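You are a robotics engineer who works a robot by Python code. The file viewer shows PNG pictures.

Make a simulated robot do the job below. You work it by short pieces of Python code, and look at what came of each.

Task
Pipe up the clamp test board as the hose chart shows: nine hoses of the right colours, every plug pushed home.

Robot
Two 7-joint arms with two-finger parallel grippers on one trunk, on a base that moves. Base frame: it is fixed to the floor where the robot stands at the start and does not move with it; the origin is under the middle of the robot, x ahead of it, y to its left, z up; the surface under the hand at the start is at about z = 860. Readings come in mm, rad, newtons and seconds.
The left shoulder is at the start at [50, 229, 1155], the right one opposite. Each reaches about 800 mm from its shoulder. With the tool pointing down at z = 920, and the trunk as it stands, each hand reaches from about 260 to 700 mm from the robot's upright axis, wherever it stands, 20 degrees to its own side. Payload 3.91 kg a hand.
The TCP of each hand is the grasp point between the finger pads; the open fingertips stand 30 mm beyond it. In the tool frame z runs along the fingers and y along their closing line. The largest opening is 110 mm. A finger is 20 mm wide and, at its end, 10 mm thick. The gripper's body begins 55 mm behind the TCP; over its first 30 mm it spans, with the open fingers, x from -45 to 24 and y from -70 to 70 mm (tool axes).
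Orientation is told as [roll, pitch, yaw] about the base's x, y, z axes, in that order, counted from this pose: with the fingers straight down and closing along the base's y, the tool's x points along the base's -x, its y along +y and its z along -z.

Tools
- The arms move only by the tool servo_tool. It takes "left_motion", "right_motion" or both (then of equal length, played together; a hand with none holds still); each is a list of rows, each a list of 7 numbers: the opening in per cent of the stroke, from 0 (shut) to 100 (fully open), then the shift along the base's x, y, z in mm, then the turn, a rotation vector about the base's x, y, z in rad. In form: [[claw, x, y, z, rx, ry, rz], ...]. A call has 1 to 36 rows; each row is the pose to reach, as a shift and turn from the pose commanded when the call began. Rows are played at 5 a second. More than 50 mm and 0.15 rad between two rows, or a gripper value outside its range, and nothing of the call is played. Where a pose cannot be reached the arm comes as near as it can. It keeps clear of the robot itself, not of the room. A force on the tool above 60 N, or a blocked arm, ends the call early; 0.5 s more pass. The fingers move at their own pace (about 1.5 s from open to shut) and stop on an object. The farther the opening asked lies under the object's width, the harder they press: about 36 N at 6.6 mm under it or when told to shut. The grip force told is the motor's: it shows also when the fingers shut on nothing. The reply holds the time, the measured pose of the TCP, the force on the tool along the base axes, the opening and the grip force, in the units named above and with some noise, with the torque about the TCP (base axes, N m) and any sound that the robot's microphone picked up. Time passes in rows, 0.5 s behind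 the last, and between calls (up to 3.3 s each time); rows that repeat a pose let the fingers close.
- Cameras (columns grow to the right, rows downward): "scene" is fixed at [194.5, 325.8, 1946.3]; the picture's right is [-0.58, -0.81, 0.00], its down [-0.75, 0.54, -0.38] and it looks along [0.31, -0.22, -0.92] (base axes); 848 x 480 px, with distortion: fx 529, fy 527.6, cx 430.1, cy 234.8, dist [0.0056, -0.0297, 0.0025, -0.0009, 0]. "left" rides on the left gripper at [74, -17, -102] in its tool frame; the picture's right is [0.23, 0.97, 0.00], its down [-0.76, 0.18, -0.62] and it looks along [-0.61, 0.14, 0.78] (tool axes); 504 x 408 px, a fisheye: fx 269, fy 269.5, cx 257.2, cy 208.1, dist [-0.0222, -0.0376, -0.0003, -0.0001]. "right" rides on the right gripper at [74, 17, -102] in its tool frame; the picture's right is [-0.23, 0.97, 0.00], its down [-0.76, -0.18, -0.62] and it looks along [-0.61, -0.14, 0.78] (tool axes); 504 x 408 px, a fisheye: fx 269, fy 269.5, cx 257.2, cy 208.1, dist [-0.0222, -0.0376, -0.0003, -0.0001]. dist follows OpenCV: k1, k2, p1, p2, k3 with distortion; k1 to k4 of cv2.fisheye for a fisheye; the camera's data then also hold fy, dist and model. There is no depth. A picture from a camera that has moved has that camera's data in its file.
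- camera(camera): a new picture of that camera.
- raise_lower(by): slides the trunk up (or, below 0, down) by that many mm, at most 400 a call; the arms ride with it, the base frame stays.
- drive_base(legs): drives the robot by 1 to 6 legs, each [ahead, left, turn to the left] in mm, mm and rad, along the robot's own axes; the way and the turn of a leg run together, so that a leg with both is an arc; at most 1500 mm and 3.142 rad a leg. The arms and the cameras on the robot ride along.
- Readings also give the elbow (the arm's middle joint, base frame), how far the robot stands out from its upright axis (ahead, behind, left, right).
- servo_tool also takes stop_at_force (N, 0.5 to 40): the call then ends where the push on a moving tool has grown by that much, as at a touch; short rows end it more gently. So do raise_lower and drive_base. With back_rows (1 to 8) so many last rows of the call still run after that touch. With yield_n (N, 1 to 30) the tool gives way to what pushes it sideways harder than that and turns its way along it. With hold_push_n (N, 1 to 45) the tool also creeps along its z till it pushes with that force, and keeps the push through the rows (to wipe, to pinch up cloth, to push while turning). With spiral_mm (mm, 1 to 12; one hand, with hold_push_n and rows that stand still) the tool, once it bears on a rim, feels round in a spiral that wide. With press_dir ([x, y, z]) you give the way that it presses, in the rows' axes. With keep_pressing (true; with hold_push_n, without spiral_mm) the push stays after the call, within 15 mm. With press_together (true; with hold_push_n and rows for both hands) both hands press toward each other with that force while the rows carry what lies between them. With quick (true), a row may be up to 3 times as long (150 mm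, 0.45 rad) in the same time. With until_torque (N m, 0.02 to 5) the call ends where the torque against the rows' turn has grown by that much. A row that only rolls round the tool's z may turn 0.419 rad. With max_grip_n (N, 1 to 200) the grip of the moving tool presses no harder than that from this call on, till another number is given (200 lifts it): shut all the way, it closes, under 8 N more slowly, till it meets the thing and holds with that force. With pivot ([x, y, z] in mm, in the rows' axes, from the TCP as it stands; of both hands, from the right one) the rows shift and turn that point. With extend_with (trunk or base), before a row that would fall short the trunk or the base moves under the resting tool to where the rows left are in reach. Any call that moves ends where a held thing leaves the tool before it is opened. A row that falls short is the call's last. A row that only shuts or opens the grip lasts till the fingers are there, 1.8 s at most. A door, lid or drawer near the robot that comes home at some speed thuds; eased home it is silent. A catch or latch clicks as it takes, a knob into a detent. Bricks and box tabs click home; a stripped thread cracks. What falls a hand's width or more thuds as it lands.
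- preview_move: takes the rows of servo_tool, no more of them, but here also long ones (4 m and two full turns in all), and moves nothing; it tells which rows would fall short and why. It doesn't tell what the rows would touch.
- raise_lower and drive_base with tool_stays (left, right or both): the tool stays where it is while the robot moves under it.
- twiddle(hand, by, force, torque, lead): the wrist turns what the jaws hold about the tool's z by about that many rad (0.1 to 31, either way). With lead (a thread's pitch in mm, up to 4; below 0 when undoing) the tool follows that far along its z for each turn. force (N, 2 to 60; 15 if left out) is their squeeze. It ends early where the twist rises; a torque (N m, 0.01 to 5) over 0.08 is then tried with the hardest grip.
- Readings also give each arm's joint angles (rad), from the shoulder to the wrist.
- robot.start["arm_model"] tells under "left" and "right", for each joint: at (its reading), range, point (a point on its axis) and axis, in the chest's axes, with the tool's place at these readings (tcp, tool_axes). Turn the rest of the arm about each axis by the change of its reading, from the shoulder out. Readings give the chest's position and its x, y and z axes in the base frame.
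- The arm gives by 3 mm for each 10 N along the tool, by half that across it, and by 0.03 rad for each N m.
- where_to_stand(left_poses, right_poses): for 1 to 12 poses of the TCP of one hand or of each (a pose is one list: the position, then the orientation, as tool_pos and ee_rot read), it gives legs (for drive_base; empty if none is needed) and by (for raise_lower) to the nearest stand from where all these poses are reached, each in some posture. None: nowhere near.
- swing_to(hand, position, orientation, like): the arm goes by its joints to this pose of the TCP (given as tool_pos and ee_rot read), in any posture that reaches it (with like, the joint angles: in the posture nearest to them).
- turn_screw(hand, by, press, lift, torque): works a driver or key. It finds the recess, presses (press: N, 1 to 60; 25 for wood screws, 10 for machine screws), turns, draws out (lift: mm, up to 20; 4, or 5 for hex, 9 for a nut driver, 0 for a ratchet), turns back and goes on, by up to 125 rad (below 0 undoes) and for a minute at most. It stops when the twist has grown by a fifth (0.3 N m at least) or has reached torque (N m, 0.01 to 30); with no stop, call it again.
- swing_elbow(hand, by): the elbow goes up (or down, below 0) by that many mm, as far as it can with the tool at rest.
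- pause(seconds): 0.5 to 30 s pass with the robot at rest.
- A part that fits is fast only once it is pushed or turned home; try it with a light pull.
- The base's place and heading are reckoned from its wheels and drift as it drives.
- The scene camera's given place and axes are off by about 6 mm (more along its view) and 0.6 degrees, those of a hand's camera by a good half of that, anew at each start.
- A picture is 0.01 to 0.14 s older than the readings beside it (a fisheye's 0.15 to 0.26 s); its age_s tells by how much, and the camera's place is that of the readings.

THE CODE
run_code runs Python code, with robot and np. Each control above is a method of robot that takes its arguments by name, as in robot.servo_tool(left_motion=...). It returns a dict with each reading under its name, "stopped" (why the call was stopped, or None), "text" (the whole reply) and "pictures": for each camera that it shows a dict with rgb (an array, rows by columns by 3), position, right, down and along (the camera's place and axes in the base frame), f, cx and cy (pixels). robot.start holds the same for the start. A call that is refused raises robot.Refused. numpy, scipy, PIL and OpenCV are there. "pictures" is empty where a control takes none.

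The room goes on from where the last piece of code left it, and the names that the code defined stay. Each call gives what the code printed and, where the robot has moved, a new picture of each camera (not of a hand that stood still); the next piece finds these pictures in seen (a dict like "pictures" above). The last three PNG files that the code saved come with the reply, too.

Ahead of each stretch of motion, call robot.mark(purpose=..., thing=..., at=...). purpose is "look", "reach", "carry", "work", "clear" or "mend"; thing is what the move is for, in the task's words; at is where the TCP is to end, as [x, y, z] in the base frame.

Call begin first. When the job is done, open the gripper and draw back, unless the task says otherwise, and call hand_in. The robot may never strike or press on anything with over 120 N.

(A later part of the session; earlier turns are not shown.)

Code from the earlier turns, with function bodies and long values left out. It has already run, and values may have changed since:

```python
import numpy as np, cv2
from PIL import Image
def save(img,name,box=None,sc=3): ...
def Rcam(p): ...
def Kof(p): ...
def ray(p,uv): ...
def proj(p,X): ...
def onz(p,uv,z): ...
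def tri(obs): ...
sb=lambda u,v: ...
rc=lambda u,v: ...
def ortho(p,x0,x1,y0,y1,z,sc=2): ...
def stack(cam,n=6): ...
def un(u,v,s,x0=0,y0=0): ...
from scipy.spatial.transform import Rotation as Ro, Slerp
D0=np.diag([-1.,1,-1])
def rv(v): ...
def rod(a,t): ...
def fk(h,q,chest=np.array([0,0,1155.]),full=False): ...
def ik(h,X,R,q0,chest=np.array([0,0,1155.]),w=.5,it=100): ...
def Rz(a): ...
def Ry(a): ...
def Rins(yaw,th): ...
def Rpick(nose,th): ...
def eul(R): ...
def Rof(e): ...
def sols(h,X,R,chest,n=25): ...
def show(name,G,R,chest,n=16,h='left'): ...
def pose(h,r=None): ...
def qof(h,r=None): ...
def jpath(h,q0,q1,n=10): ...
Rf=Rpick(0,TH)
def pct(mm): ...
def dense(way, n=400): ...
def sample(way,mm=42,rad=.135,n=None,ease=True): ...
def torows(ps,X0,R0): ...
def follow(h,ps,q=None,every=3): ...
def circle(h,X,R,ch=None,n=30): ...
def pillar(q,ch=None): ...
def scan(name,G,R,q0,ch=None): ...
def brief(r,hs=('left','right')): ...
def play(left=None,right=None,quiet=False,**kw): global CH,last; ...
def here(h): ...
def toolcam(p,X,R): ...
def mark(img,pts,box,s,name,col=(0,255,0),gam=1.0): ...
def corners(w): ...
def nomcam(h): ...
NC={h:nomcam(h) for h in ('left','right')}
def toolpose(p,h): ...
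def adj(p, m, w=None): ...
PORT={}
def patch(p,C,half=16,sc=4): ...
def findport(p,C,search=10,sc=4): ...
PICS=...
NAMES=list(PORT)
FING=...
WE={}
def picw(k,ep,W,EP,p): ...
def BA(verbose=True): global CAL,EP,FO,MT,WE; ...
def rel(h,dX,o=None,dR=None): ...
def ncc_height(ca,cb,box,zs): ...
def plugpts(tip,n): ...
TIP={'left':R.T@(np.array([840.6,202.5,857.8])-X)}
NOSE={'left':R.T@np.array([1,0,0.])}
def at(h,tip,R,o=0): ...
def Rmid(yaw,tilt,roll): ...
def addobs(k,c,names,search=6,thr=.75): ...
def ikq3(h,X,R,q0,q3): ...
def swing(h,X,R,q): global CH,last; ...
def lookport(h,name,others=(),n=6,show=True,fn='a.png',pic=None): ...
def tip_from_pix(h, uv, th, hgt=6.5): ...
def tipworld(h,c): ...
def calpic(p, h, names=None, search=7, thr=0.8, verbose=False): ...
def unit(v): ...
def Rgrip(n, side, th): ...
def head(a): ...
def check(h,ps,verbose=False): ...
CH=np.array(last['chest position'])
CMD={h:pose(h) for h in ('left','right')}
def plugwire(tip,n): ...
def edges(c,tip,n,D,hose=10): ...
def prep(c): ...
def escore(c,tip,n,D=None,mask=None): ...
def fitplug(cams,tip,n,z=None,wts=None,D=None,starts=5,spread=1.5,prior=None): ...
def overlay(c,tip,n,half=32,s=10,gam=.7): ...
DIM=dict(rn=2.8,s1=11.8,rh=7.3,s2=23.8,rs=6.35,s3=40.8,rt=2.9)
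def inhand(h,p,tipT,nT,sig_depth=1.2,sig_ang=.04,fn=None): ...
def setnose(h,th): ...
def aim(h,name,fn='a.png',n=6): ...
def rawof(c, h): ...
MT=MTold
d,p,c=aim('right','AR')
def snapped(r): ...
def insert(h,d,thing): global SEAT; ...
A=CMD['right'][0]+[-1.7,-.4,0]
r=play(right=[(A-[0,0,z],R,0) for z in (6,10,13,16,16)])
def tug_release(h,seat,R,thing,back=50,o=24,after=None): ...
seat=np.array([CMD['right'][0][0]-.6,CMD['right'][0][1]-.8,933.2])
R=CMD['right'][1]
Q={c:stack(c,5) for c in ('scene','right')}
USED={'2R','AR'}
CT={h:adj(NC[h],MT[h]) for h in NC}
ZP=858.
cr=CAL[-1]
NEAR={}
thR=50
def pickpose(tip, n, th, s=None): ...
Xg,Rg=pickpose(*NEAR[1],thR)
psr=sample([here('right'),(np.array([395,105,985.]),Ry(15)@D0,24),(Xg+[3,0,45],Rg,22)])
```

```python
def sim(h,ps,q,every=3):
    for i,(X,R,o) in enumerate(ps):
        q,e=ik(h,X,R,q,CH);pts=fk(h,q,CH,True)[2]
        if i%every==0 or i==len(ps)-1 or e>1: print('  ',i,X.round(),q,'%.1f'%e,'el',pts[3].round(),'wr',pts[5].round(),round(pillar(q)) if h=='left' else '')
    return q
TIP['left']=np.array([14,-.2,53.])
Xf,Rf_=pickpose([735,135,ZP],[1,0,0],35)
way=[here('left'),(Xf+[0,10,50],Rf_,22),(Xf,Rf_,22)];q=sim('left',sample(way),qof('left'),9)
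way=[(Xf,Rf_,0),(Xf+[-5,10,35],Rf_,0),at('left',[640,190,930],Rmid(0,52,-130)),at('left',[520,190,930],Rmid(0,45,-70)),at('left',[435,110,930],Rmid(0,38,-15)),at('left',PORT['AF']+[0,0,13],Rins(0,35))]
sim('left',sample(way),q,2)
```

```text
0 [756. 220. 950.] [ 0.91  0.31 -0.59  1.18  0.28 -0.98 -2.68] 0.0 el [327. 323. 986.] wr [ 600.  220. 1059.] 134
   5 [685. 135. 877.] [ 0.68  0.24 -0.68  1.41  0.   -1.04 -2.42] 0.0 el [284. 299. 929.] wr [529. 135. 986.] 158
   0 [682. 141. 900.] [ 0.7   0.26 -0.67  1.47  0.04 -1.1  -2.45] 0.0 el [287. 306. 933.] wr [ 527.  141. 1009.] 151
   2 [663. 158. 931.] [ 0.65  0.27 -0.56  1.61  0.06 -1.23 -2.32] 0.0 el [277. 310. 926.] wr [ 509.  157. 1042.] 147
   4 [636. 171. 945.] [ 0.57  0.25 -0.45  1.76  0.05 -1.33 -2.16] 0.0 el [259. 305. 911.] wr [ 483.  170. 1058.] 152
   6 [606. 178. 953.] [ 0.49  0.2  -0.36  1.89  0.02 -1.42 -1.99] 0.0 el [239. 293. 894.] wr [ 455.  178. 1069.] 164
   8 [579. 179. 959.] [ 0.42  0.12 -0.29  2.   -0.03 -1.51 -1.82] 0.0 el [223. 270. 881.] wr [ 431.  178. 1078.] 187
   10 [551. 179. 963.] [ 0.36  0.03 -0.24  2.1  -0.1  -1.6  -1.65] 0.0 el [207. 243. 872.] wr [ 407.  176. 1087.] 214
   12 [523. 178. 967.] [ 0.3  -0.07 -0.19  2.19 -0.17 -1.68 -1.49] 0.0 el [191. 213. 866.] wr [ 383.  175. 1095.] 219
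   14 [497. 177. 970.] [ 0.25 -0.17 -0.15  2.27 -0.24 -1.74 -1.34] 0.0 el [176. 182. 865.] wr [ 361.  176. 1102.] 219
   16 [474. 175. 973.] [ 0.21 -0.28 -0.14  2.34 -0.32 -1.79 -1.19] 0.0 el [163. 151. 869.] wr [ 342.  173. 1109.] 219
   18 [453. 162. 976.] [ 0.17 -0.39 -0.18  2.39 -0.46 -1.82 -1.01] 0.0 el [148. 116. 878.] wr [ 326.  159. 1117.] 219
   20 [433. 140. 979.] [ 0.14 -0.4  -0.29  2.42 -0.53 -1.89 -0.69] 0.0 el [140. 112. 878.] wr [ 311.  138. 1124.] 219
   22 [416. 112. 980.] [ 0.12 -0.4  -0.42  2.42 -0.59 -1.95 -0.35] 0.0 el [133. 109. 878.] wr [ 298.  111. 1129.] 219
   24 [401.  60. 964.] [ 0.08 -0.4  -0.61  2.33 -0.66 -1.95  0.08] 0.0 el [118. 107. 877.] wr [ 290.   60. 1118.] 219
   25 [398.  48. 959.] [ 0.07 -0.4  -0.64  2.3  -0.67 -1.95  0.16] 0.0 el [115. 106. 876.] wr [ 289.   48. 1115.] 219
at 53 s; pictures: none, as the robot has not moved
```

```python
def jp(h,q0,q1,n=8):
    for s in np.linspace(0,1,n+1):
        q=q0+(q1-q0)*s;X,R,pts,_=fk(h,q,CH,True)
        print('  %.2f'%s,'tip',(X+R@TIP[h]).round(),'nose',R@NOSE[h],'cam',(X+R@NC[h]['position']).round(),'el',pts[3].round(),'wr',pts[5].round(),round(pillar(q)) if h=='left' else '')
q0,_=ik('left',Xf+[-10,20,50],Rf_,q,CH)
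for yaw,q3 in ((-20,-1.3),(-10,-1.45)):
    X_,R_,_=at('left',PORT['AF']+[0,0,13],Rins(yaw,35))
    q1,e=ikq3('left',X_,R_,[1.0,.6,-1.4,2.2,.6,-1.7,1.2],q3);print(yaw,q1,e);jp('left',q0,q1)
```

```text
-20 [ 1.09  0.53 -1.3   2.38  0.68 -1.72  1.26] 1.2933367257854772e-13
  0.00 tip [726. 155. 908.] nose [1. 0. 0.] cam [ 634.  172. 1046.] el [287. 319. 938.] wr [ 519.  155. 1036.] 138
  0.12 tip [705. 125. 931.] nose [ 0.98  0.17 -0.05] cam [ 609.  174. 1059.] el [295. 327. 949.] wr [ 499.  136. 1060.] 130
  0.25 tip [677.  98. 945.] nose [ 0.94  0.29 -0.18] cam [ 576.  171. 1056.] el [302. 334. 960.] wr [ 475.  119. 1080.] 123
  0.38 tip [641.  74. 950.] nose [ 0.85  0.37 -0.37] cam [ 536.  163. 1044.] el [309. 341. 972.] wr [ 448.  105. 1095.] 116
  0.50 tip [601.  55. 948.] nose [ 0.72  0.38 -0.58] cam [ 488.  148. 1028.] el [314. 349. 983.] wr [ 419.   95. 1105.] 108
  0.62 tip [557.  42. 941.] nose [ 0.55  0.34 -0.76] cam [ 435.  131. 1014.] el [319. 356. 995.] wr [ 389.   88. 1111.] 101
  0.75 tip [510.  36. 930.] nose [ 0.35  0.25 -0.9 ] cam [ 380.  112. 1003.] el [ 323.  364. 1007.] wr [ 358.   85. 1114.] 93
  0.88 tip [463.  38. 919.] nose [ 0.16  0.13 -0.98] cam [328.  94. 999.] el [ 326.  371. 1019.] wr [ 327.   86. 1115.] 86
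  1.00 tip [417.  48. 908.] nose [-0.  0. -1.] cam [ 282.   79. 1000.] el [ 328.  379. 1031.] wr [ 297.   92. 1115.] 78
-10 [ 1.24  0.47 -1.45  2.35  0.71 -1.77  1.54] 7.295892488198159e-12
  0.00 tip [726. 155. 908.] nose [1. 0. 0.] cam [ 634.  172. 1046.] el [287. 319. 938.] wr [ 519.  155. 1036.] 138
  0.12 tip [705. 117. 936.] nose [ 0.98  0.17 -0.05] cam [ 609.  168. 1062.] el [299. 324. 953.] wr [ 499.  129. 1065.] 133
  0.25 tip [675.  83. 952.] nose [ 0.93  0.3  -0.2 ] cam [ 574.  160. 1061.] el [310. 329. 967.] wr [ 474.  107. 1087.] 128
  0.38 tip [638.  55. 957.] nose [ 0.84  0.37 -0.4 ] cam [ 531.  146. 1049.] el [320. 334. 983.] wr [ 446.   88. 1103.] 123
  0.50 tip [595.  35. 954.] nose [ 0.69  0.38 -0.61] cam [ 480.  127. 1033.] el [329. 339. 999.] wr [ 415.   75. 1113.] 118
  0.62 tip [550.  23. 946.] nose [ 0.51  0.34 -0.79] cam [ 424.  107. 1018.] el [ 336.  344. 1015.] wr [ 383.   66. 1118.] 113
  0.75 tip [503.  22. 933.] nose [ 0.3   0.25 -0.92] cam [ 368.   87. 1007.] el [ 343.  350. 1031.] wr [ 352.   62. 1120.] 109
  0.88 tip [458.  30. 920.] nose [ 0.12  0.13 -0.98] cam [ 318.   69. 1002.] el [ 347.  355. 1048.] wr [ 321.   64. 1118.] 104
  1.00 tip [417.  48. 908.] nose [-0.  0. -1.] cam [ 278.   55. 1000.] el [ 351.  361. 1065.] wr [ 291.   70. 1115.] 100
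at 53 s; pictures: none, as the robot has not moved
```

```python
cs=adj(Q['scene'],MT['scene'])
print('foot',onz(cs,[un(938,610,2.5,0,200),un(953,645,2.5,0,200)],0),onz(CAL[5],[un(790,88,3),un(795,68,3)],0))
# the pillar's far edge as a vertical line, from the scene and the first left picture
def vline(obs):
    A=[];b=[]
    for c,uv in obs:
        d=ray(c,uv);nn=unit([-d[1],d[0],0])[:2];A.append(nn);b.append(nn@c['position'][:2])
    return np.linalg.lstsq(np.array(A),np.array(b),rcond=None)[0]
print(vline([(cs,un(0,440,2.5,0,200)),(cs,un(500,530,2.5,0,200)),(CAL[5],un(1000,133,3)),(CAL[5],un(1300,250,3)),(CAL[2],un(1200,110,3.4,60,0)),(CAL[2],un(1400,180,3.4,60,0))]))
print('chart foot',onz(cs,[un(1293,505,7,200,140),un(985,98,7,200,140)],851))
d=ray(cs,(321,58));print('chart top',cs['position']+d*(109-cs['position'][1])/d[1])
robot.mark(purpose='reach',thing='red hose, near plug',at=list(map(float,Xg)))
psr=sample([here('right'),(np.array([395,105,985.]),Ry(15)@D0,22),(Xg+[2,.5,32],Rg,19)])
play(right=psr+[psr[-1]]*2)
pic=stack('right',5);c_,_=calpic(pic,'right',[n for n in NAMES if n not in USED],verbose=True)
t,nn,s=fitplug([c_],*NEAR[1],z=ZP);print(t,nn,s);Image.fromarray(overlay(c_,t,nn,45,8)).save('a.png')
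def campose(h,c):
    R=Rcam(c)@Rcam(CT[h]).T;return c['position']-R@CT[h]['position'],R
print(campose('right',c_)[0],CMD['right'][0])
```

```text
foot [[323.69 443.71   0.  ]
 [274.85 451.34   0.  ]] [[321.13 448.24   0.  ]
 [285.28 447.58   0.  ]]
[320.31 449.67]
chart foot [[669.62 103.31 851.  ]
 [859.85 103.96 851.  ]]
chart top [ 804.82  109.   1238.89]
t 55.0 stopped: None
right [408.4 131.7 912.1] F [0.9, 0.7, 0.6] T [0.01, -0.02, 0.02] w 19.5 g 0.0 q [ 1.4  -0.27 -1.65  0.78 -1.06  1.77 -2.06] el [ 370. -119. 1103.]
  >> right joints allow a turn about the tool's z of: [5.236, -0.873]
cal ['AF', 'BF', 'CR', 'CF'] [ 0.07 -1.37 -0.1   0.9   0.46 -0.91] rms px 0.17
[359.28 131.05 858.  ] [-1.   -0.01  0.  ] 61.37106728553772
[408.81 130.3  912.73] [407.78 132.05 912.81]
at 55 s; pictures: scene, right, a.png
```

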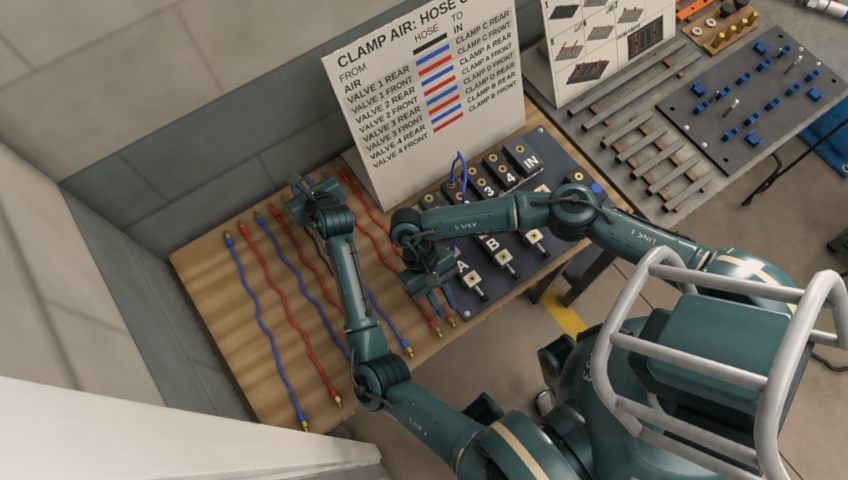

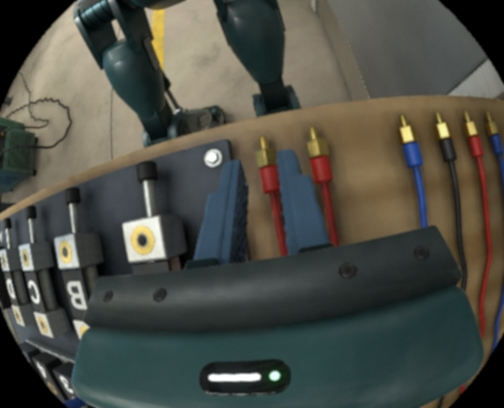

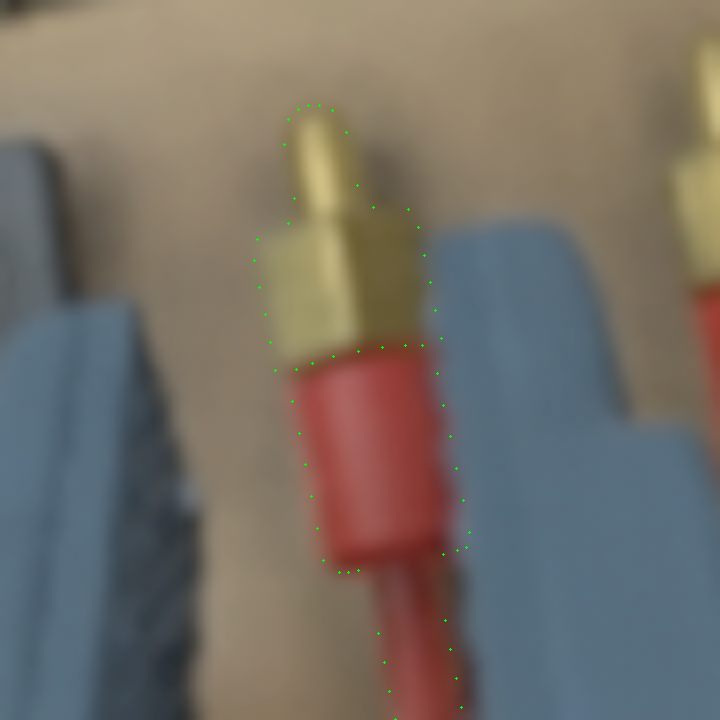

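```python
def pillar(q,ch=None):
    pts=fk('left',q,CH if ch is None else np.array(ch,float),True)[2]
    P=np.r_[np.linspace(pts[1],pts[3],12),np.linspace(pts[3],pts[5],12)]
    return np.min(np.hypot(np.maximum(P[:,0]-324,0),np.maximum(447-P[:,1],0)))
def grab(h,c,tip,n,th,o=20,dy=0):
    Xe,Re=campose(h,c);Xg,Rg=pickpose(tip,n,th);d=Xg-Xe+[0,dy,0];dR=Rg@Re.T
    print('move',d,'turn',np.degrees(Ro.from_matrix(dR).as_rotvec()))
    H=-d[2];zs=[z for z in (H*.7,H*.45) if z>9]
    ps=[rel(h,[d[0]*(1 if i else .7),d[1]*(1 if i else .7),d[2]+z],o,dR) for i,z in enumerate(zs)]+[rel(h,d+[0,0,z],o,dR) for z in (7,2.5,0)]
    r=play(**{h:ps},stop_at_force=4)
    if r['stopped'] and r[h+'_tool_pos'][2]-Xg[2]>3: print('touched early');return None
    play(**{h:[rel(h,[0,0,.3 if r['stopped'] else 0],0)]*3})
    pic=stack(h,5);X,R=toolpose(pic,h);print('corner z %.1f'%(X+R@[-10,0,30])[2],'cmd corner %.1f'%(CMD[h][0]+CMD[h][1]@[-10,0,30])[2])
    setnose(h,th);up=np.array([np.cos(np.radians(th)),0,-np.sin(np.radians(th))])
    t0=Rg.T@(np.array(tip)-Xg);t0[1]=0
    t,nn,im=inhand(h,pic,t0,NOSE[h],.6,.015,'a.png');TIP[h]=t;return pic
grab('right',c_,t,nn,thR,19,.5);None
```

```text
move [ -3.27   1.64 -31.92] turn [ 0.07 -0.06  0.6 ]
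t 56.7 stopped: None
right [404.  133.6 881.1] F [0.0, 0.2, -0.6] T [0.03, 0.03, 0.01] w 19.5 g 0.0 q [ 1.34 -0.29 -1.68  0.73 -1.09  1.75 -2.11] el [ 361. -114. 1086.]
  >> right joints allow a turn about the tool's z of: [5.236, -0.873]
t 57.7 stopped: None
right [403.9 133.6 880.9] F [-0.4, -0.5, 0.1] T [0.0, 0.0, 0.04] w 12.0 g 35.7 q [ 1.34 -0.29 -1.68  0.73 -1.09  1.75 -2.1 ] el [ 361. -114. 1086.]
  >> right joints allow a turn about the tool's z of: [5.236, -0.873]
corner z 852.4 cmd corner 851.5
in hand [21.22 -0.54 47.8 ] angle 49.9 ny 0.013 shift [ 0.44 -0.54  0.59] score 34.7
at 58 s; pictures: scene, right, a.png
```

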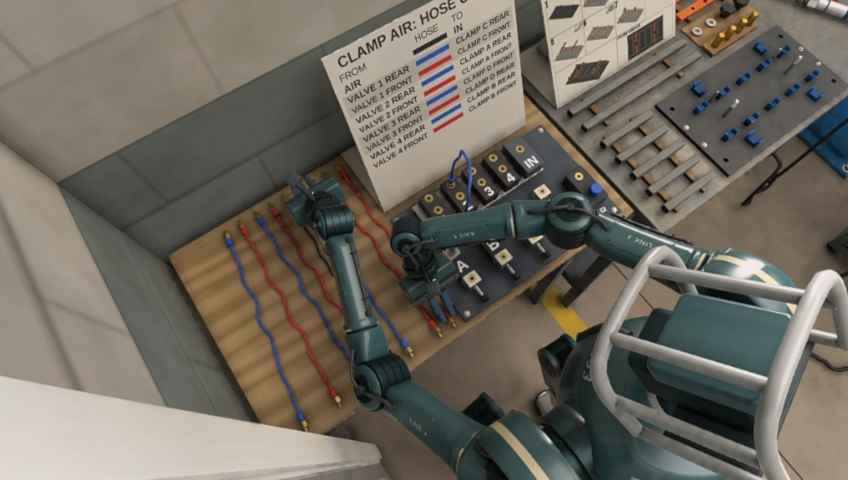

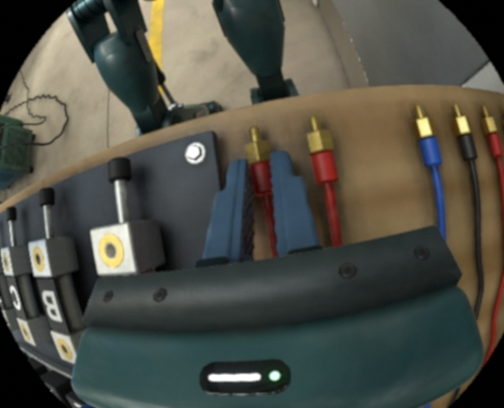

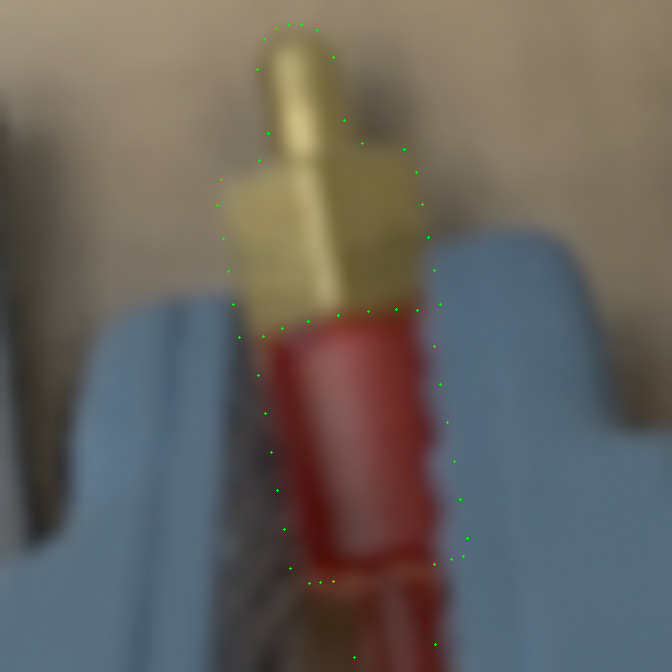

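```python
pic2=stack('right',5);c5,_=calpic(pic2,'right',['AF','BF','CF','BR'],verbose=True);print(campose('right',c5)[0])
for i in (2,4):
    t_,n_,s=fitplug([cr,c_,c5],*NEAR[i],starts=6);print(i,t_,n_,s,'mid',t_-n_*24)
t_,n_,s=fitplug([cr,c_],*NEAR[1],starts=6);print(t_,n_,'mid',t_-n_*24)
t2,n2,s=fitplug([c5],*NEAR[2],z=ZP)
Image.fromarray(overlay(c5,t2,n2,45,8)).save('a.png')
```

```text
cal ['AF', 'BF', 'CF', 'BR'] [-0.22 -1.    0.21  0.53  0.57 -0.  ] rms px 0.15
[405.51 132.79 882.01]
2 [359.16 167.83 857.81] [-1.    0.01 -0.01] 180.39662260115148 mid [383.16 167.58 858.06]
4 [359.45 238.71 858.26] [-1.   -0.   -0.01] 217.3816263079643 mid [383.45 238.83 858.49]
[359.4  131.5  857.97] [-1.    0.   -0.01] mid [383.4  131.47 858.1 ]
at 58 s; pictures: a.png
```

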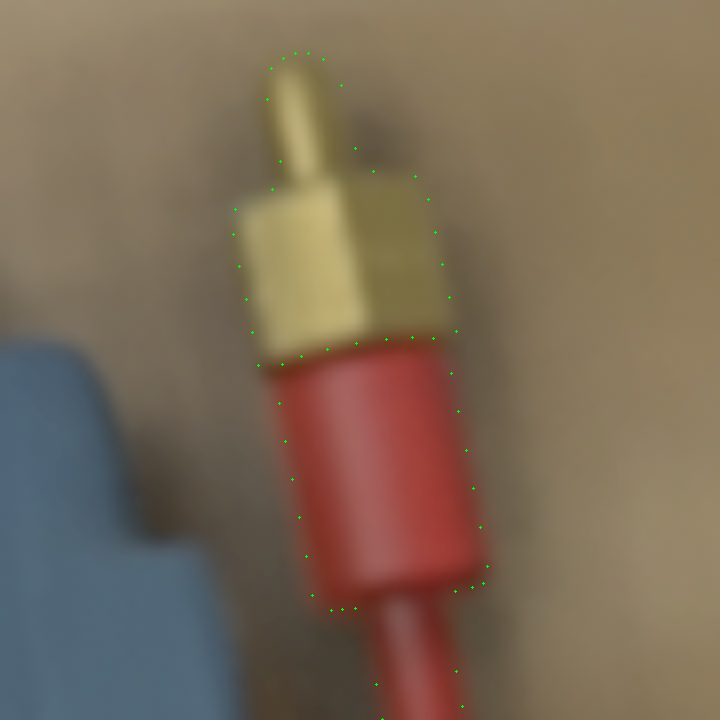

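```python
TIP['right']=np.array([20.2,-.3,47.9])
R1=Ry(5)@D0
psr=sample([here('right'),rel('right',[-12,0,22],0),at('right',[285,136,925],R1)],mm=22)
XhL=pickpose([714,140,ZP],[1,0,0],35)[0]+[-8,8,55]
psl=sample([here('left'),(np.array([705,190,945.]),Rf,22),(XhL,Rf,21)],n=len(psr))
if check('right',psr) and check('left',psl):
    robot.mark(purpose='carry',thing='red hose, drawn clear of the chart',at=list(map(float,psr[-1][0])))
    play(psl+[psl[-1]]*2,psr)
```

```text
right 8 rows; err 0.0 pillar 1000000000 elbow z min 1091 end q [ 1.7  -0.14 -1.65  1.7  -1.37  1.43 -1.33] el [ 382. -157. 1192.] | every row is in reach
left 8 rows; err 0.0 pillar 117 elbow z min 933 end q [ 0.68  0.31 -0.65  1.64  0.07 -1.23 -2.46] el [280. 322. 933.] | left hand would fall short: row 5, 6, 7, 8 (row 5: the arm would meet the other arm; short by 24.0 mm and 0.0 rad; the last pose is in reach with the trunk moved by -150.0 mm; with extend_with the robot looks for a place from which the rows are in reach)
at 58 s; pictures: scene
```

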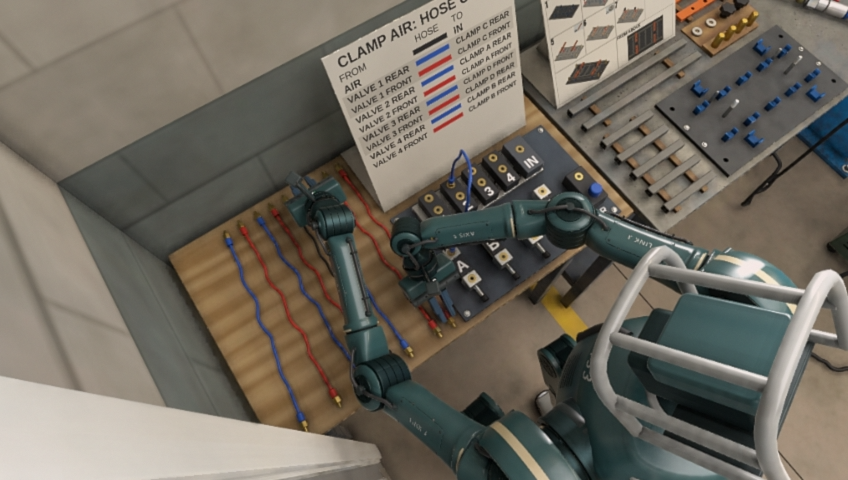

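```python
def pad(a,b):
    n=max(len(a),len(b));return a+[a[-1]]*(n-len(a)),b+[b[-1]]*(n-len(b))
def check2(psl,psr):
    a,b=pad(psl,psr);pv=robot.preview_move(left_motion=torows(a[:36],*CMD['left']),right_motion=torows(b[:36],*CMD['right']))['text'];print(len(a),pv);return 'every row' in pv
psl=[here('left')]*2+psl
if check2(psl,psr):
    robot.mark(purpose='carry',thing='red hose, drawn clear of the chart',at=list(map(float,psr[-1][0])))
    play(psl+[psl[-1]]*2,psr)
```

```text
10 every row is in reach
t 60.2 stopped: None
left [655.1 147.1 931.1] F [-1.2, -0.7, 0.1] T [-0.01, -0.01, 0.01] w 21.0 g 0.0 q [ 0.68  0.31 -0.65  1.65  0.07 -1.23 -2.45] el [280. 324. 931.]
right [309.7 135.2 972.2] F [0.5, 1.1, -0.5] T [0.02, 0.04, 0.02] w 12.0 g 35.8 q [ 1.73 -0.14 -1.67  1.71 -1.34  1.4  -1.33] el [ 380. -158. 1203.]
  >> left joints allow a turn about the tool's z of: [1.92, -1.396]
  >> right joints allow a turn about the tool's z of: [4.712, -1.571]
at 60 s; pictures: scene, right, left
```

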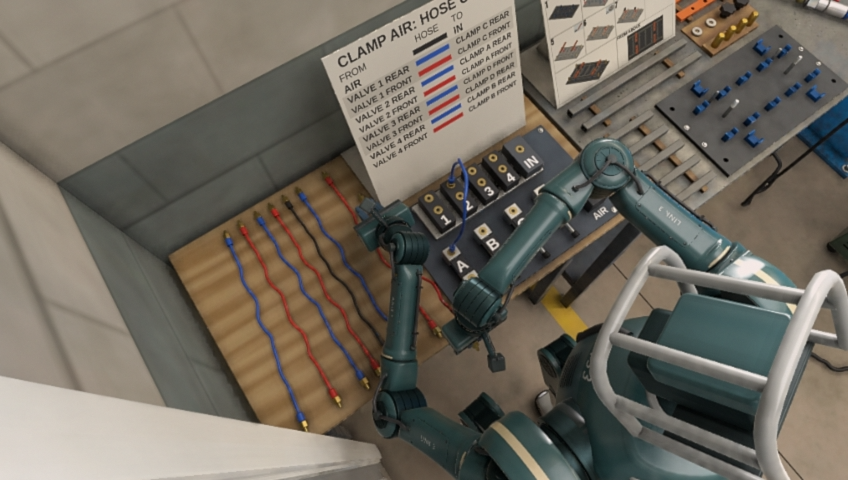

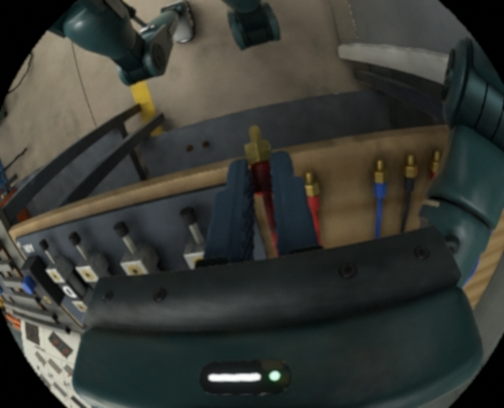

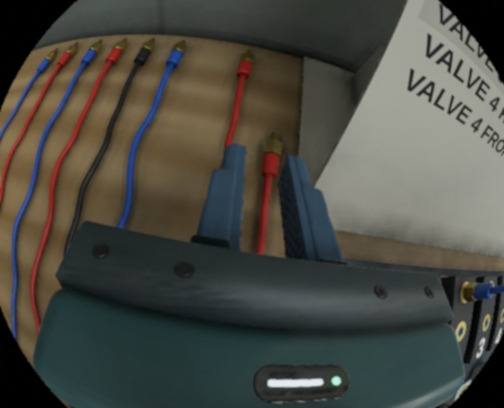

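```python
def guess(c,uv_tip,uv_back,z=None):
    a,b=onz(c,[uv_tip,uv_back],z or ZP);return a,unit(a-b)
pic=stack('left',5);c_=adj(pic,MT['left']);print(campose('left',c_)[0],CMD['left'][0])
t,nn,s=fitplug([c_],*guess(c_,(276,132),(270,175)),z=ZP);print(t,np.round(nn,3).tolist(),s)
print('chart foot',onz(c_,[(303,57),(299,160),(336,231)],851))
t2,n2,s=fitplug([c_],*guess(c_,(250,50),(244,78)),z=ZP);print('hose 2',t2,n2)
Image.fromarray(overlay(c_,t,nn,45,8)).save('a.png')
print(pickpose(t,nn,35)[0])
```

```text
[655.09 146.68 931.61] [656.03 148.   931.8 ]
[740.89 132.07 858.  ] [1.0, -0.006, 0.0] 58.29028393030167
chart foot [[858.14 108.86 851.  ]
 [722.54 106.54 851.  ]
 [666.61  68.59 851.  ]]
hose 2 [838.58 169.46 858.  ] [1.   0.01 0.  ]
[690.92 132.34 876.8 ]
at 60 s; pictures: a.png
```

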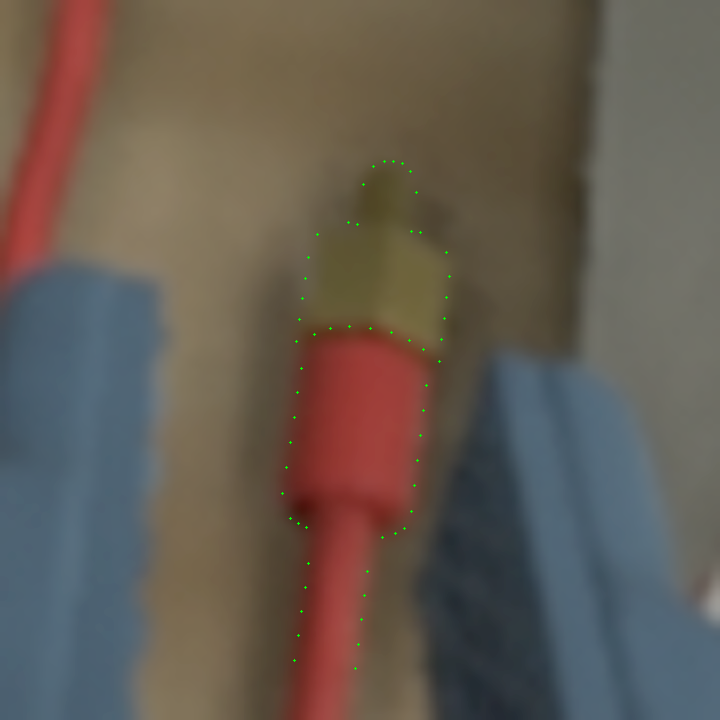

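```python
psr=sample([here('right'),at('right',[268,140,965],Ry(0)@D0)],mm=16)
XhL=pickpose([706,133,ZP],[1,0,0],35)[0]+[-3,4,32]
psl=sample([here('left'),(XhL,Rf,20)],n=len(psr))
if check2(psl,psr):
    play(psl+[psl[-1]]*2,psr)
    pic=stack('left',5);c_=adj(pic,MT['left'])
    best=max((fitplug([c_],np.array([x,133,ZP]),[1,0,0.],z=ZP,starts=2) for x in range(690,730,5)),key=lambda a:a[2]);t,nn,s=best;print(t,np.round(nn,3).tolist(),s)
    Image.fromarray(overlay(c_,t,nn,45,8)).save('a.png')
```

```text
5 every row is in reach
t 61.7 stopped: None
left [652.2 135.5 908.5] F [-0.1, -0.1, -0.7] T [-0.02, 0.03, 0.0] w 19.7 g 0.0 q [ 0.65  0.29 -0.68  1.62  0.03 -1.19 -2.41] el [274. 318. 925.]
right [ 288.   138.7 1014.2] F [0.5, -0.3, -0.8] T [0.02, 0.02, -0.04] w 12.0 g 36.2 q [ 1.84 -0.17 -1.59  1.76 -1.32  1.45 -1.22] el [ 373. -146. 1235.]
  >> left joints allow a turn about the tool's z of: [2.094, -1.745]
  >> right joints allow a turn about the tool's z of: [4.712, -1.745]
[703.56 132.13 858.  ] [1.0, -0.025, 0.0] 58.20922627747059
at 62 s; pictures: scene, right, left, a.png
```

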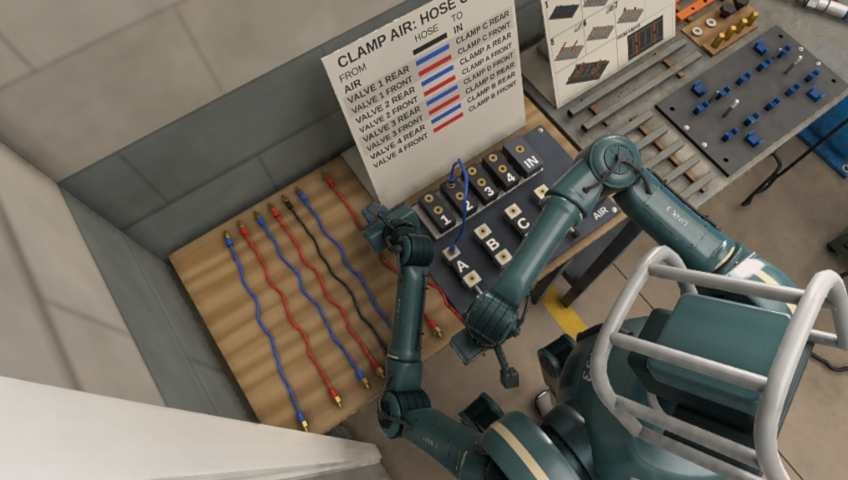

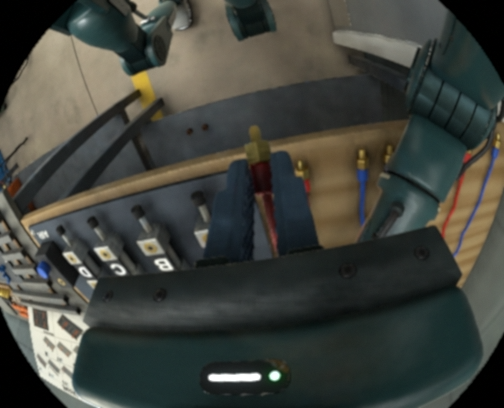

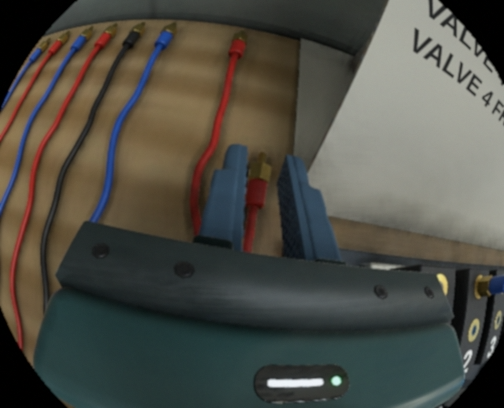

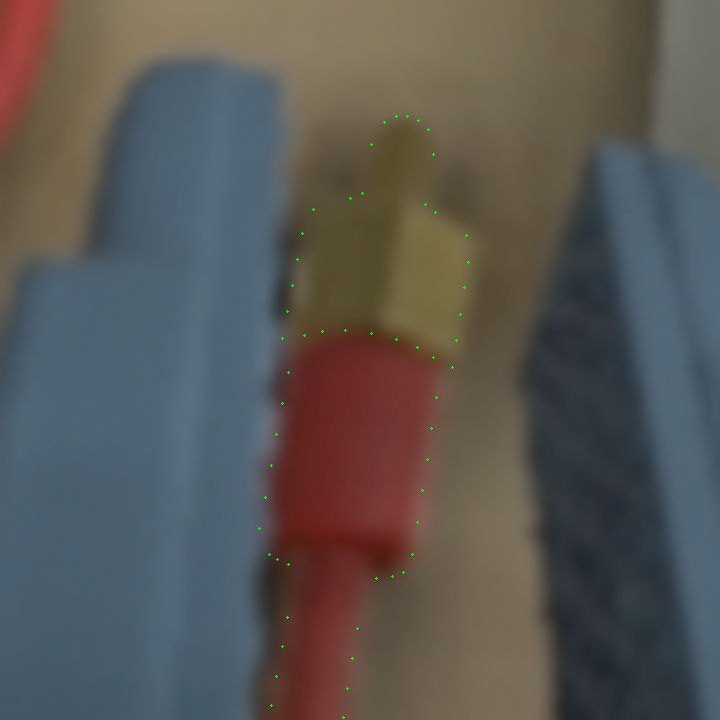

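```python
DIM.update(s1=11.4,s2=23.3,s3=40.0)
robot.mark(purpose='reach',thing='red hose, far plug',at=list(map(float,pickpose(t,nn,35)[0])))
pic=grab('left',c_,t-nn*.5,nn,35,19.7)
c5,_=calpic(pic,'left',['1R','1F','2F','3R','3F'],verbose=True);X,R=campose('left',c5);print(X,'corner',X+R@[-10,0,30],'tip',X+R@TIP['left'])
```

```text
move [  1.29  -2.75 -32.94] turn [ 0.38 -0.06 -1.49]
t 64.3 stopped: None
left [654.4 133.7 875.2] F [0.2, -0.5, 0.5] T [0.02, 0.01, 0.03] w 19.7 g 0.1 q [ 0.62  0.3  -0.71  1.56  0.01 -1.1  -2.4 ] el [265. 317. 920.]
  >> left joints allow a turn about the tool's z of: [2.094, -1.571]
t 65.3 stopped: None
left [654.3 133.7 875.1] F [-0.2, 0.3, 1.2] T [0.01, 0.01, 0.0] w 12.2 g 36.4 q [ 0.62  0.3  -0.71  1.56  0.01 -1.1  -2.4 ] el [265. 317. 920.]
  >> left joints allow a turn about the tool's z of: [2.094, -1.571]
corner z 851.9 cmd corner 850.5
in hand [13.01 -0.76 51.24] angle 35.3 ny 0.001 shift [-0.25 -0.76 -0.48] score 29.6
cal ['1R'] [-0.43 -0.17  0.27 -0.31  0.21 -0.35] rms px 0.03
[653.02 133.57 877.62] corner [671.79 133.13 852.17] tip [702.41 133.13 858.75]
at 65 s; pictures: scene, left, a.png
```

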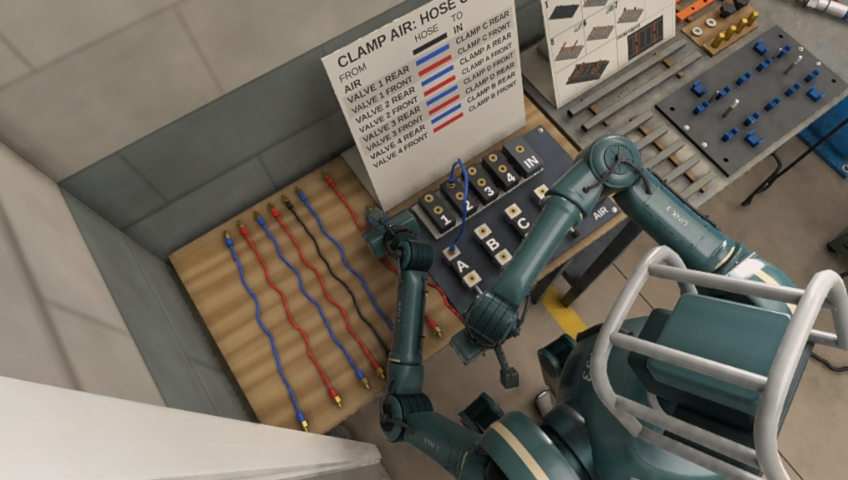

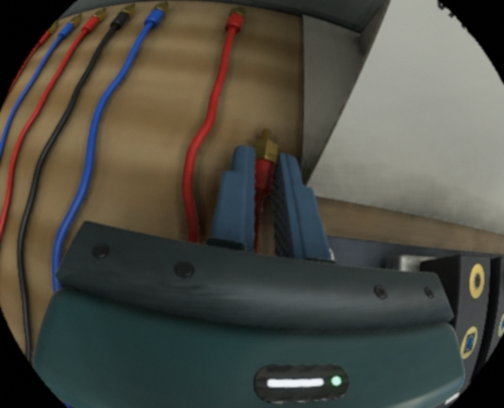

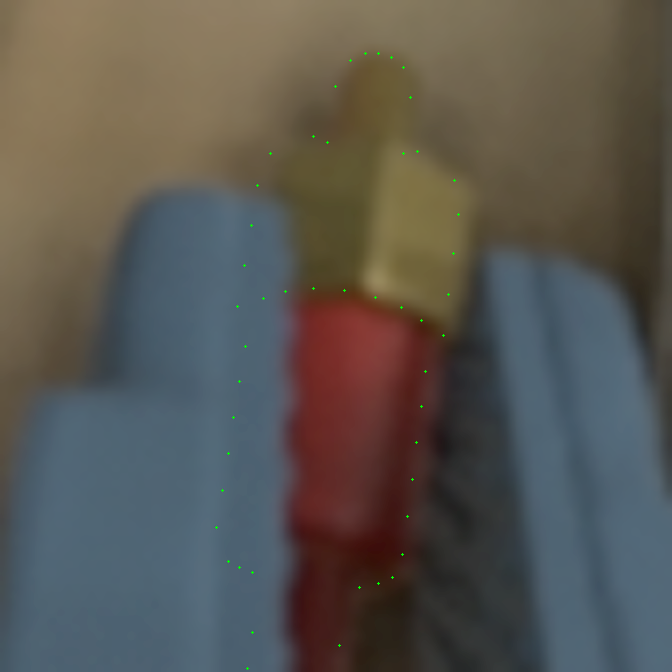

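```python
TIP['left']=np.array([13.0,.1,51.5])
a_l=sample([here('left'),rel('left',[-12,8,30]),at('left',[665,175,925],Rmid(-3,53,-150))],mm=30)
a_r=sample([here('right'),at('right',[330,25,975],Rins(20,18))],n=len(a_l))
check2(a_l,a_r);qa=sim('left',a_l,qof('left'),9);qra=sim('right',a_r,qof('right'),9)
Xb,Rb,_=at('left',[505,165,940],Rmid(-8,42,-55))
for q3 in (-.9,-1.1):
    qb,e=ikq3('left',Xb,Rb,[.8,.5,-1,2.2,.4,-1.5,-.3],q3);print(q3,qb,e);jp('left',qa,qb,4)
    c_l=sample([(Xb,Rb,0),at('left',[440,95,935],Rmid(-15,37,-15)),at('left',PORT['AF']+[0,3,24],Rins(-15,35)),at('left',PORT['AF']+[0,0,12],Rins(-15,35))],mm=25)
    sim('left',c_l,qb,2)
```

```text
7 every row is in reach
   0 [649. 138. 889.] [ 0.62  0.32 -0.7   1.61  0.02 -1.13 -2.41] 0.0 el [266. 322. 921.] wr [493. 141. 998.] 125
   6 [617. 171. 947.] [ 0.54  0.3  -0.45  1.84  0.12 -1.35 -2.14] 0.0 el [249. 320. 908.] wr [ 465.  179. 1061.] 127
   0 [ 293.  129. 1014.] [ 1.85 -0.14 -1.6   1.81 -1.35  1.45 -1.24] 0.0 el [ 373. -158. 1237.] wr [ 287.  128. 1204.] 
   6 [ 334.   27. 1027.] [ 1.92  0.25 -1.64  2.22 -1.61  1.4  -1.49] 0.0 el [ 368. -276. 1258.] wr [ 279.    7. 1207.] 
-0.9 [ 0.84  0.76 -0.9   2.33  0.59 -1.65  0.06] 2.6961917532897806e-13
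  0.00 tip [665. 175. 925.] nose [ 0.97  0.24 -0.1 ] cam [ 572.  225. 1053.] el [249. 320. 908.] wr [ 465.  179. 1061.] 127
  0.25 tip [638. 161. 951.] nose [ 0.9   0.37 -0.23] cam [ 535.  234. 1060.] el [260. 352. 929.] wr [ 441.  174. 1090.] 95
  0.50 tip [601. 153. 960.] nose [ 0.78  0.45 -0.44] cam [ 489.  235. 1051.] el [267. 383. 954.] wr [ 412.  171. 1109.] 64
  0.75 tip [556. 154. 954.] nose [ 0.6   0.46 -0.65] cam [ 434.  231. 1035.] el [268. 413. 980.] wr [ 381.  171. 1120.] 34
  1.00 tip [505. 165. 940.] nose [ 0.37  0.42 -0.83] cam [ 373.  224. 1021.] el [ 264.  440. 1007.] wr [ 349.  176. 1124.] 7
   0 [468. 154. 983.] [ 0.83  0.74 -0.89  2.35  0.59 -1.68  0.13] 0.0 el [ 266.  435. 1002.] wr [ 344.  172. 1126.] 12
   2 [445. 132. 984.] [ 0.79  0.63 -0.85  2.39  0.58 -1.8   0.37] 0.0 el [273. 410. 982.] wr [ 327.  155. 1131.] 37
   4 [424. 104. 984.] [ 0.75  0.5  -0.84  2.41  0.54 -1.91  0.61] 0.0 el [279. 374. 959.] wr [ 312.  132. 1135.] 73
   6 [403.  69. 977.] [ 0.75  0.37 -0.93  2.4   0.47 -2.01  0.89] 0.0 el [290. 335. 947.] wr [ 296.   97. 1132.] 112
   8 [399.  53. 956.] [ 0.7   0.33 -0.98  2.36  0.38 -1.98  0.98] 0.0 el [281. 322. 933.] wr [ 294.   81. 1112.] 125
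-1.1 [ 1.02  0.84 -1.1   2.33  0.65 -1.56  0.18] 1.6317416512003003e-12
  0.00 tip [665. 175. 925.] nose [ 0.97  0.24 -0.1 ] cam [ 572.  225. 1053.] el [249. 320. 908.] wr [ 465.  179. 1061.] 127
  0.25 tip [642. 150. 963.] nose [ 0.91  0.35 -0.21] cam [ 538.  225. 1068.] el [269. 358. 939.] wr [ 441.  168. 1096.] 89
  0.50 tip [604. 138. 973.] nose [ 0.81  0.42 -0.41] cam [ 493.  224. 1060.] el [280. 393. 974.] wr [ 411.  163. 1116.] 54
  0.75 tip [558. 143. 962.] nose [ 0.63  0.44 -0.64] cam [ 437.  224. 1040.] el [ 281.  426. 1011.] wr [ 380.  166. 1123.] 21
  1.00 tip [505. 165. 940.] nose [ 0.37  0.42 -0.83] cam [ 373.  224. 1021.] el [ 273.  457. 1048.] wr [ 349.  176. 1124.] 0
   0 [468. 154. 983.] [ 1.01  0.82 -1.09  2.35  0.66 -1.59  0.26] 0.0 el [ 275.  453. 1044.] wr [ 344.  172. 1126.] 0
   2 [445. 132. 984.] [ 0.97  0.74 -1.04  2.39  0.67 -1.7   0.52] 0.0 el [ 285.  433. 1026.] wr [ 327.  155. 1131.] 14
   4 [424. 104. 984.] [ 0.92  0.62 -1.02  2.41  0.65 -1.81  0.77] 0.0 el [ 296.  403. 1005.] wr [ 312.  132. 1135.] 44
   6 [403.  69. 977.] [ 0.88  0.45 -1.05  2.4   0.57 -1.93  1.03] 0.0 el [308. 357. 980.] wr [ 296.   97. 1132.] 90
   8 [399.  53. 956.] [ 0.83  0.4  -1.09  2.36  0.49 -1.92  1.12] 0.0 el [302. 343. 964.] wr [ 294.   81. 1112.] 104
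at 65 s; pictures: scene
```

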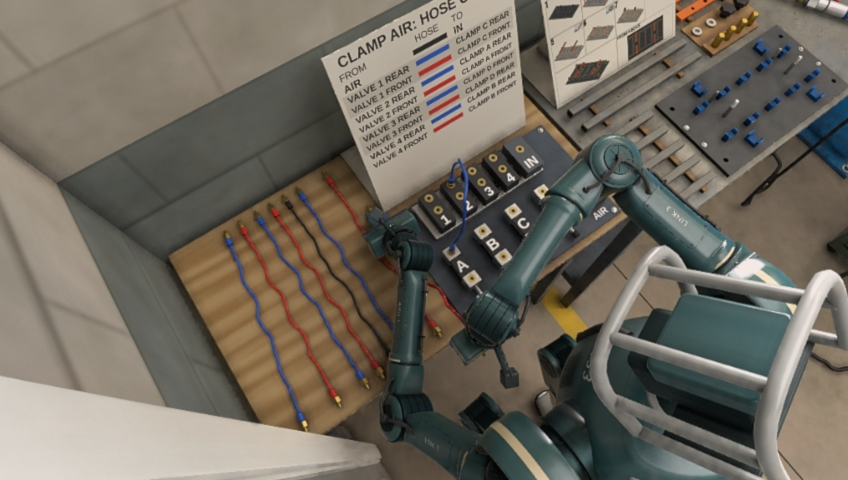

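```python
robot.mark(purpose='carry',thing='red hose, to clamp A front and valve 2 front',at=list(map(float,at('left',PORT['AF'],Rins(-15,35))[0])))
play(a_l,a_r)
last=robot.drive_base(legs=[[0,-70,0]],tool_stays='both');CH=np.array(last['chest position']);brief(last);print(CH)
CMD={h:pose(h) for h in ('left','right')}
qa=qof('left')
Xb,Rb,_=at('left',[505,160,940],Rmid(-8,42,-55))
for q3 in (-.6,-.8):
    qb,e=ikq3('left',Xb,Rb,[.8,.5,-1,2.2,.4,-1.5,-.3],q3);print(q3,qb,e);jp('left',qa,qb,4)
    c_l=sample([(Xb,Rb,0),at('left',[440,95,935],Rmid(-15,37,-15)),at('left',PORT['AF']+[0,3,24],Rins(-15,35)),at('left',PORT['AF']+[0,0,12],Rins(-15,35))],mm=25)
    sim('left',c_l,qb,2)
print('rows only')
c_l=sample([here('left'),(Xb,Rb,0),at('left',[440,95,935],Rmid(-15,37,-15)),at('left',PORT['AF']+[0,3,24],Rins(-15,35)),at('left',PORT['AF']+[0,0,12],Rins(-15,35))],mm=25)
sim('left',c_l,qa,3)
```

```text
t 67.2 stopped: None
left [615.6 170.6 946.3] F [0.6, 1.1, 0.1] T [0.0, 0.01, -0.03] w 12.1 g 36.4 q [ 0.54  0.3  -0.45  1.84  0.12 -1.35 -2.14] el [251. 319. 906.]
right [ 333.6   26.  1028.6] F [0.0, 0.4, -0.2] T [-0.03, 0.01, 0.0] w 12.0 g 36.0 q [ 1.93  0.25 -1.64  2.22 -1.59  1.4  -1.49] el [ 367. -275. 1258.]
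  >> left joints allow a turn about the tool's z of: [2.443, -1.396]
  >> right joints allow a turn about the tool's z of: [4.538, -1.396]
t 69.3 stopped: None
left [616.2 173.5 945.6] F [-0.7, 0.6, -0.5] T [0.01, -0.04, -0.01] w 12.1 g 36.7 q [ 0.49  0.44 -0.33  1.86  0.28 -1.28 -2.23] el [232. 295. 912.]
right [ 333.2   28.5 1028.2] F [-0.3, -0.4, 0.1] T [-0.04, 0.03, 0.02] w 12.0 g 36.5 q [ 1.92  0.02 -1.62  2.01 -1.59  1.4  -1.47] el [ 371. -272. 1260.]
[  29.9  -59.3 1154.1]
-0.6 [ 0.61  0.9  -0.6   2.36  0.67 -1.55 -0.13] 3.3252001720366636e-13
  0.00 tip [665. 176. 924.] nose [ 0.97  0.24 -0.1 ] cam [ 571.  226. 1052.] el [230. 295. 913.] wr [ 465.  180. 1060.] 152
  0.25 tip [637. 170. 944.] nose [ 0.89  0.39 -0.24] cam [ 534.  240. 1054.] el [229. 326. 931.] wr [ 440.  179. 1085.] 121
  0.50 tip [600. 164. 952.] nose [ 0.77  0.47 -0.44] cam [ 487.  242. 1045.] el [225. 355. 951.] wr [ 412.  176. 1104.] 92
  0.75 tip [556. 160. 949.] nose [ 0.59  0.48 -0.65] cam [ 433.  234. 1032.] el [219. 382. 974.] wr [ 382.  173. 1117.] 65
  1.00 tip [505. 160. 940.] nose [ 0.37  0.42 -0.83] cam [ 373.  219. 1021.] el [209. 406. 999.] wr [ 349.  171. 1124.] 41
   0 [467. 150. 983.] [ 0.6   0.88 -0.59  2.38  0.68 -1.59 -0.06] 0.0 el [209. 403. 994.] wr [ 344.  168. 1126.] 44
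   2 [445. 130. 984.] [ 0.57  0.8  -0.56  2.43  0.67 -1.71  0.19] 0.0 el [216. 384. 975.] wr [ 327.  153. 1131.] 63
   4 [424. 104. 984.] [ 0.56  0.68 -0.56  2.48  0.64 -1.83  0.44] 0.0 el [226. 355. 952.] wr [ 312.  132. 1135.] 92
   6 [403.  69. 977.] [ 0.56  0.51 -0.64  2.51  0.52 -1.97  0.68] 0.0 el [239. 311. 928.] wr [ 296.   97. 1132.] 136
   8 [399.  53. 956.] [ 0.5   0.47 -0.71  2.48  0.42 -1.95  0.77] 0.0 el [230. 298. 914.] wr [ 294.   81. 1112.] 149
-0.8 [ 0.77  1.01 -0.8   2.36  0.72 -1.46 -0.01] 1.8483020994846242e-13
  0.00 tip [665. 176. 924.] nose [ 0.97  0.24 -0.1 ] cam [ 571.  226. 1052.] el [230. 295. 913.] wr [ 465.  180. 1060.] 152
  0.25 tip [641. 162. 955.] nose [ 0.9   0.37 -0.21] cam [ 537.  234. 1062.] el [235. 333. 940.] wr [ 441.  174. 1091.] 114
  0.50 tip [605. 153. 964.] nose [ 0.79  0.45 -0.41] cam [ 492.  234. 1054.] el [235. 367. 971.] wr [ 413.  169. 1110.] 80
  0.75 tip [559. 151. 956.] nose [ 0.61  0.47 -0.64] cam [ 437.  229. 1038.] el [ 227.  398. 1004.] wr [ 382.  168. 1120.] 49
  1.00 tip [505. 160. 940.] nose [ 0.37  0.42 -0.83] cam [ 373.  219. 1021.] el [ 213.  425. 1038.] wr [ 349.  171. 1124.] 22
   0 [467. 150. 983.] [ 0.76  1.   -0.79  2.38  0.73 -1.48  0.06] 0.0 el [ 214.  423. 1035.] wr [ 344.  168. 1126.] 24
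   2 [445. 130. 984.] [ 0.74  0.93 -0.75  2.43  0.74 -1.59  0.32] 0.0 el [ 222.  411. 1019.] wr [ 327.  153. 1131.] 36
   4 [424. 104. 984.] [ 0.71  0.83 -0.74  2.48  0.73 -1.71  0.59] 0.0 el [235. 388. 998.] wr [ 312.  132. 1135.] 59
   6 [403.  69. 977.] [ 0.7   0.65 -0.8   2.51  0.64 -1.86  0.86] 0.0 el [256. 347. 969.] wr [ 296.   97. 1132.] 100
   8 [399.  53. 956.] [ 0.66  0.6  -0.86  2.48  0.54 -1.86  0.95] 0.0 el [252. 332. 953.] wr [ 294.   81. 1112.] 115
rows only
   0 [610. 173. 949.] [ 0.47  0.42 -0.31  1.89  0.27 -1.32 -2.17] 0.0 el [227. 291. 909.] wr [ 459.  181. 1064.] 156
   3 [576. 172. 962.] [ 0.42  0.31 -0.19  2.02  0.22 -1.51 -1.89] 0.0 el [219. 262. 892.] wr [ 432.  176. 1086.] 185
   6 [542. 168. 973.] [ 0.38  0.18 -0.09  2.14  0.16 -1.69 -1.63] 0.0 el [213. 224. 879.] wr [ 405.  173. 1104.] 223
   9 [508. 162. 980.] [ 0.35  0.04 -0.01  2.25  0.09 -1.84 -1.38] 0.0 el [206. 181. 870.] wr [ 377.  172. 1118.] 266
   12 [473. 153. 983.] [ 0.32 -0.12  0.06  2.36  0.01 -1.96 -1.15] 0.0 el [196. 134. 868.] wr [ 348.  171. 1125.] 277
   15 [437. 122. 984.] [ 0.26 -0.4   0.05  2.46 -0.25 -2.01 -0.99] 4.9 el [173.  50. 883.] wr [ 320.  145. 1128.] 277
   16 [426. 107. 984.] [ 0.21 -0.4  -0.02  2.49 -0.26 -2.01 -0.82] 8.4 el [160.  48. 880.] wr [ 310.  132. 1126.] 277
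   17 [415.  91. 983.] [ 0.17 -0.4  -0.11  2.51 -0.29 -2.01 -0.64] 10.6 el [146.  47. 877.] wr [ 300.  117. 1125.] 277
   18 [404.  71. 978.] [ 0.12 -0.4  -0.22  2.51 -0.34 -2.01 -0.47] 8.6 el [132.  45. 875.] wr [ 292.   97. 1124.] 277
   19 [399.  54. 964.] [ 0.08 -0.4  -0.28  2.49 -0.37 -2.01 -0.32] 1.8 el [123.  44. 873.] wr [ 293.   82. 1118.] 277
   20 [399.  53. 956.] [ 0.06 -0.4  -0.28  2.48 -0.36 -1.98 -0.32] 0.0 el [116.  45. 872.] wr [ 294.   81. 1112.] 277
at 69 s; pictures: scene, right, left
```

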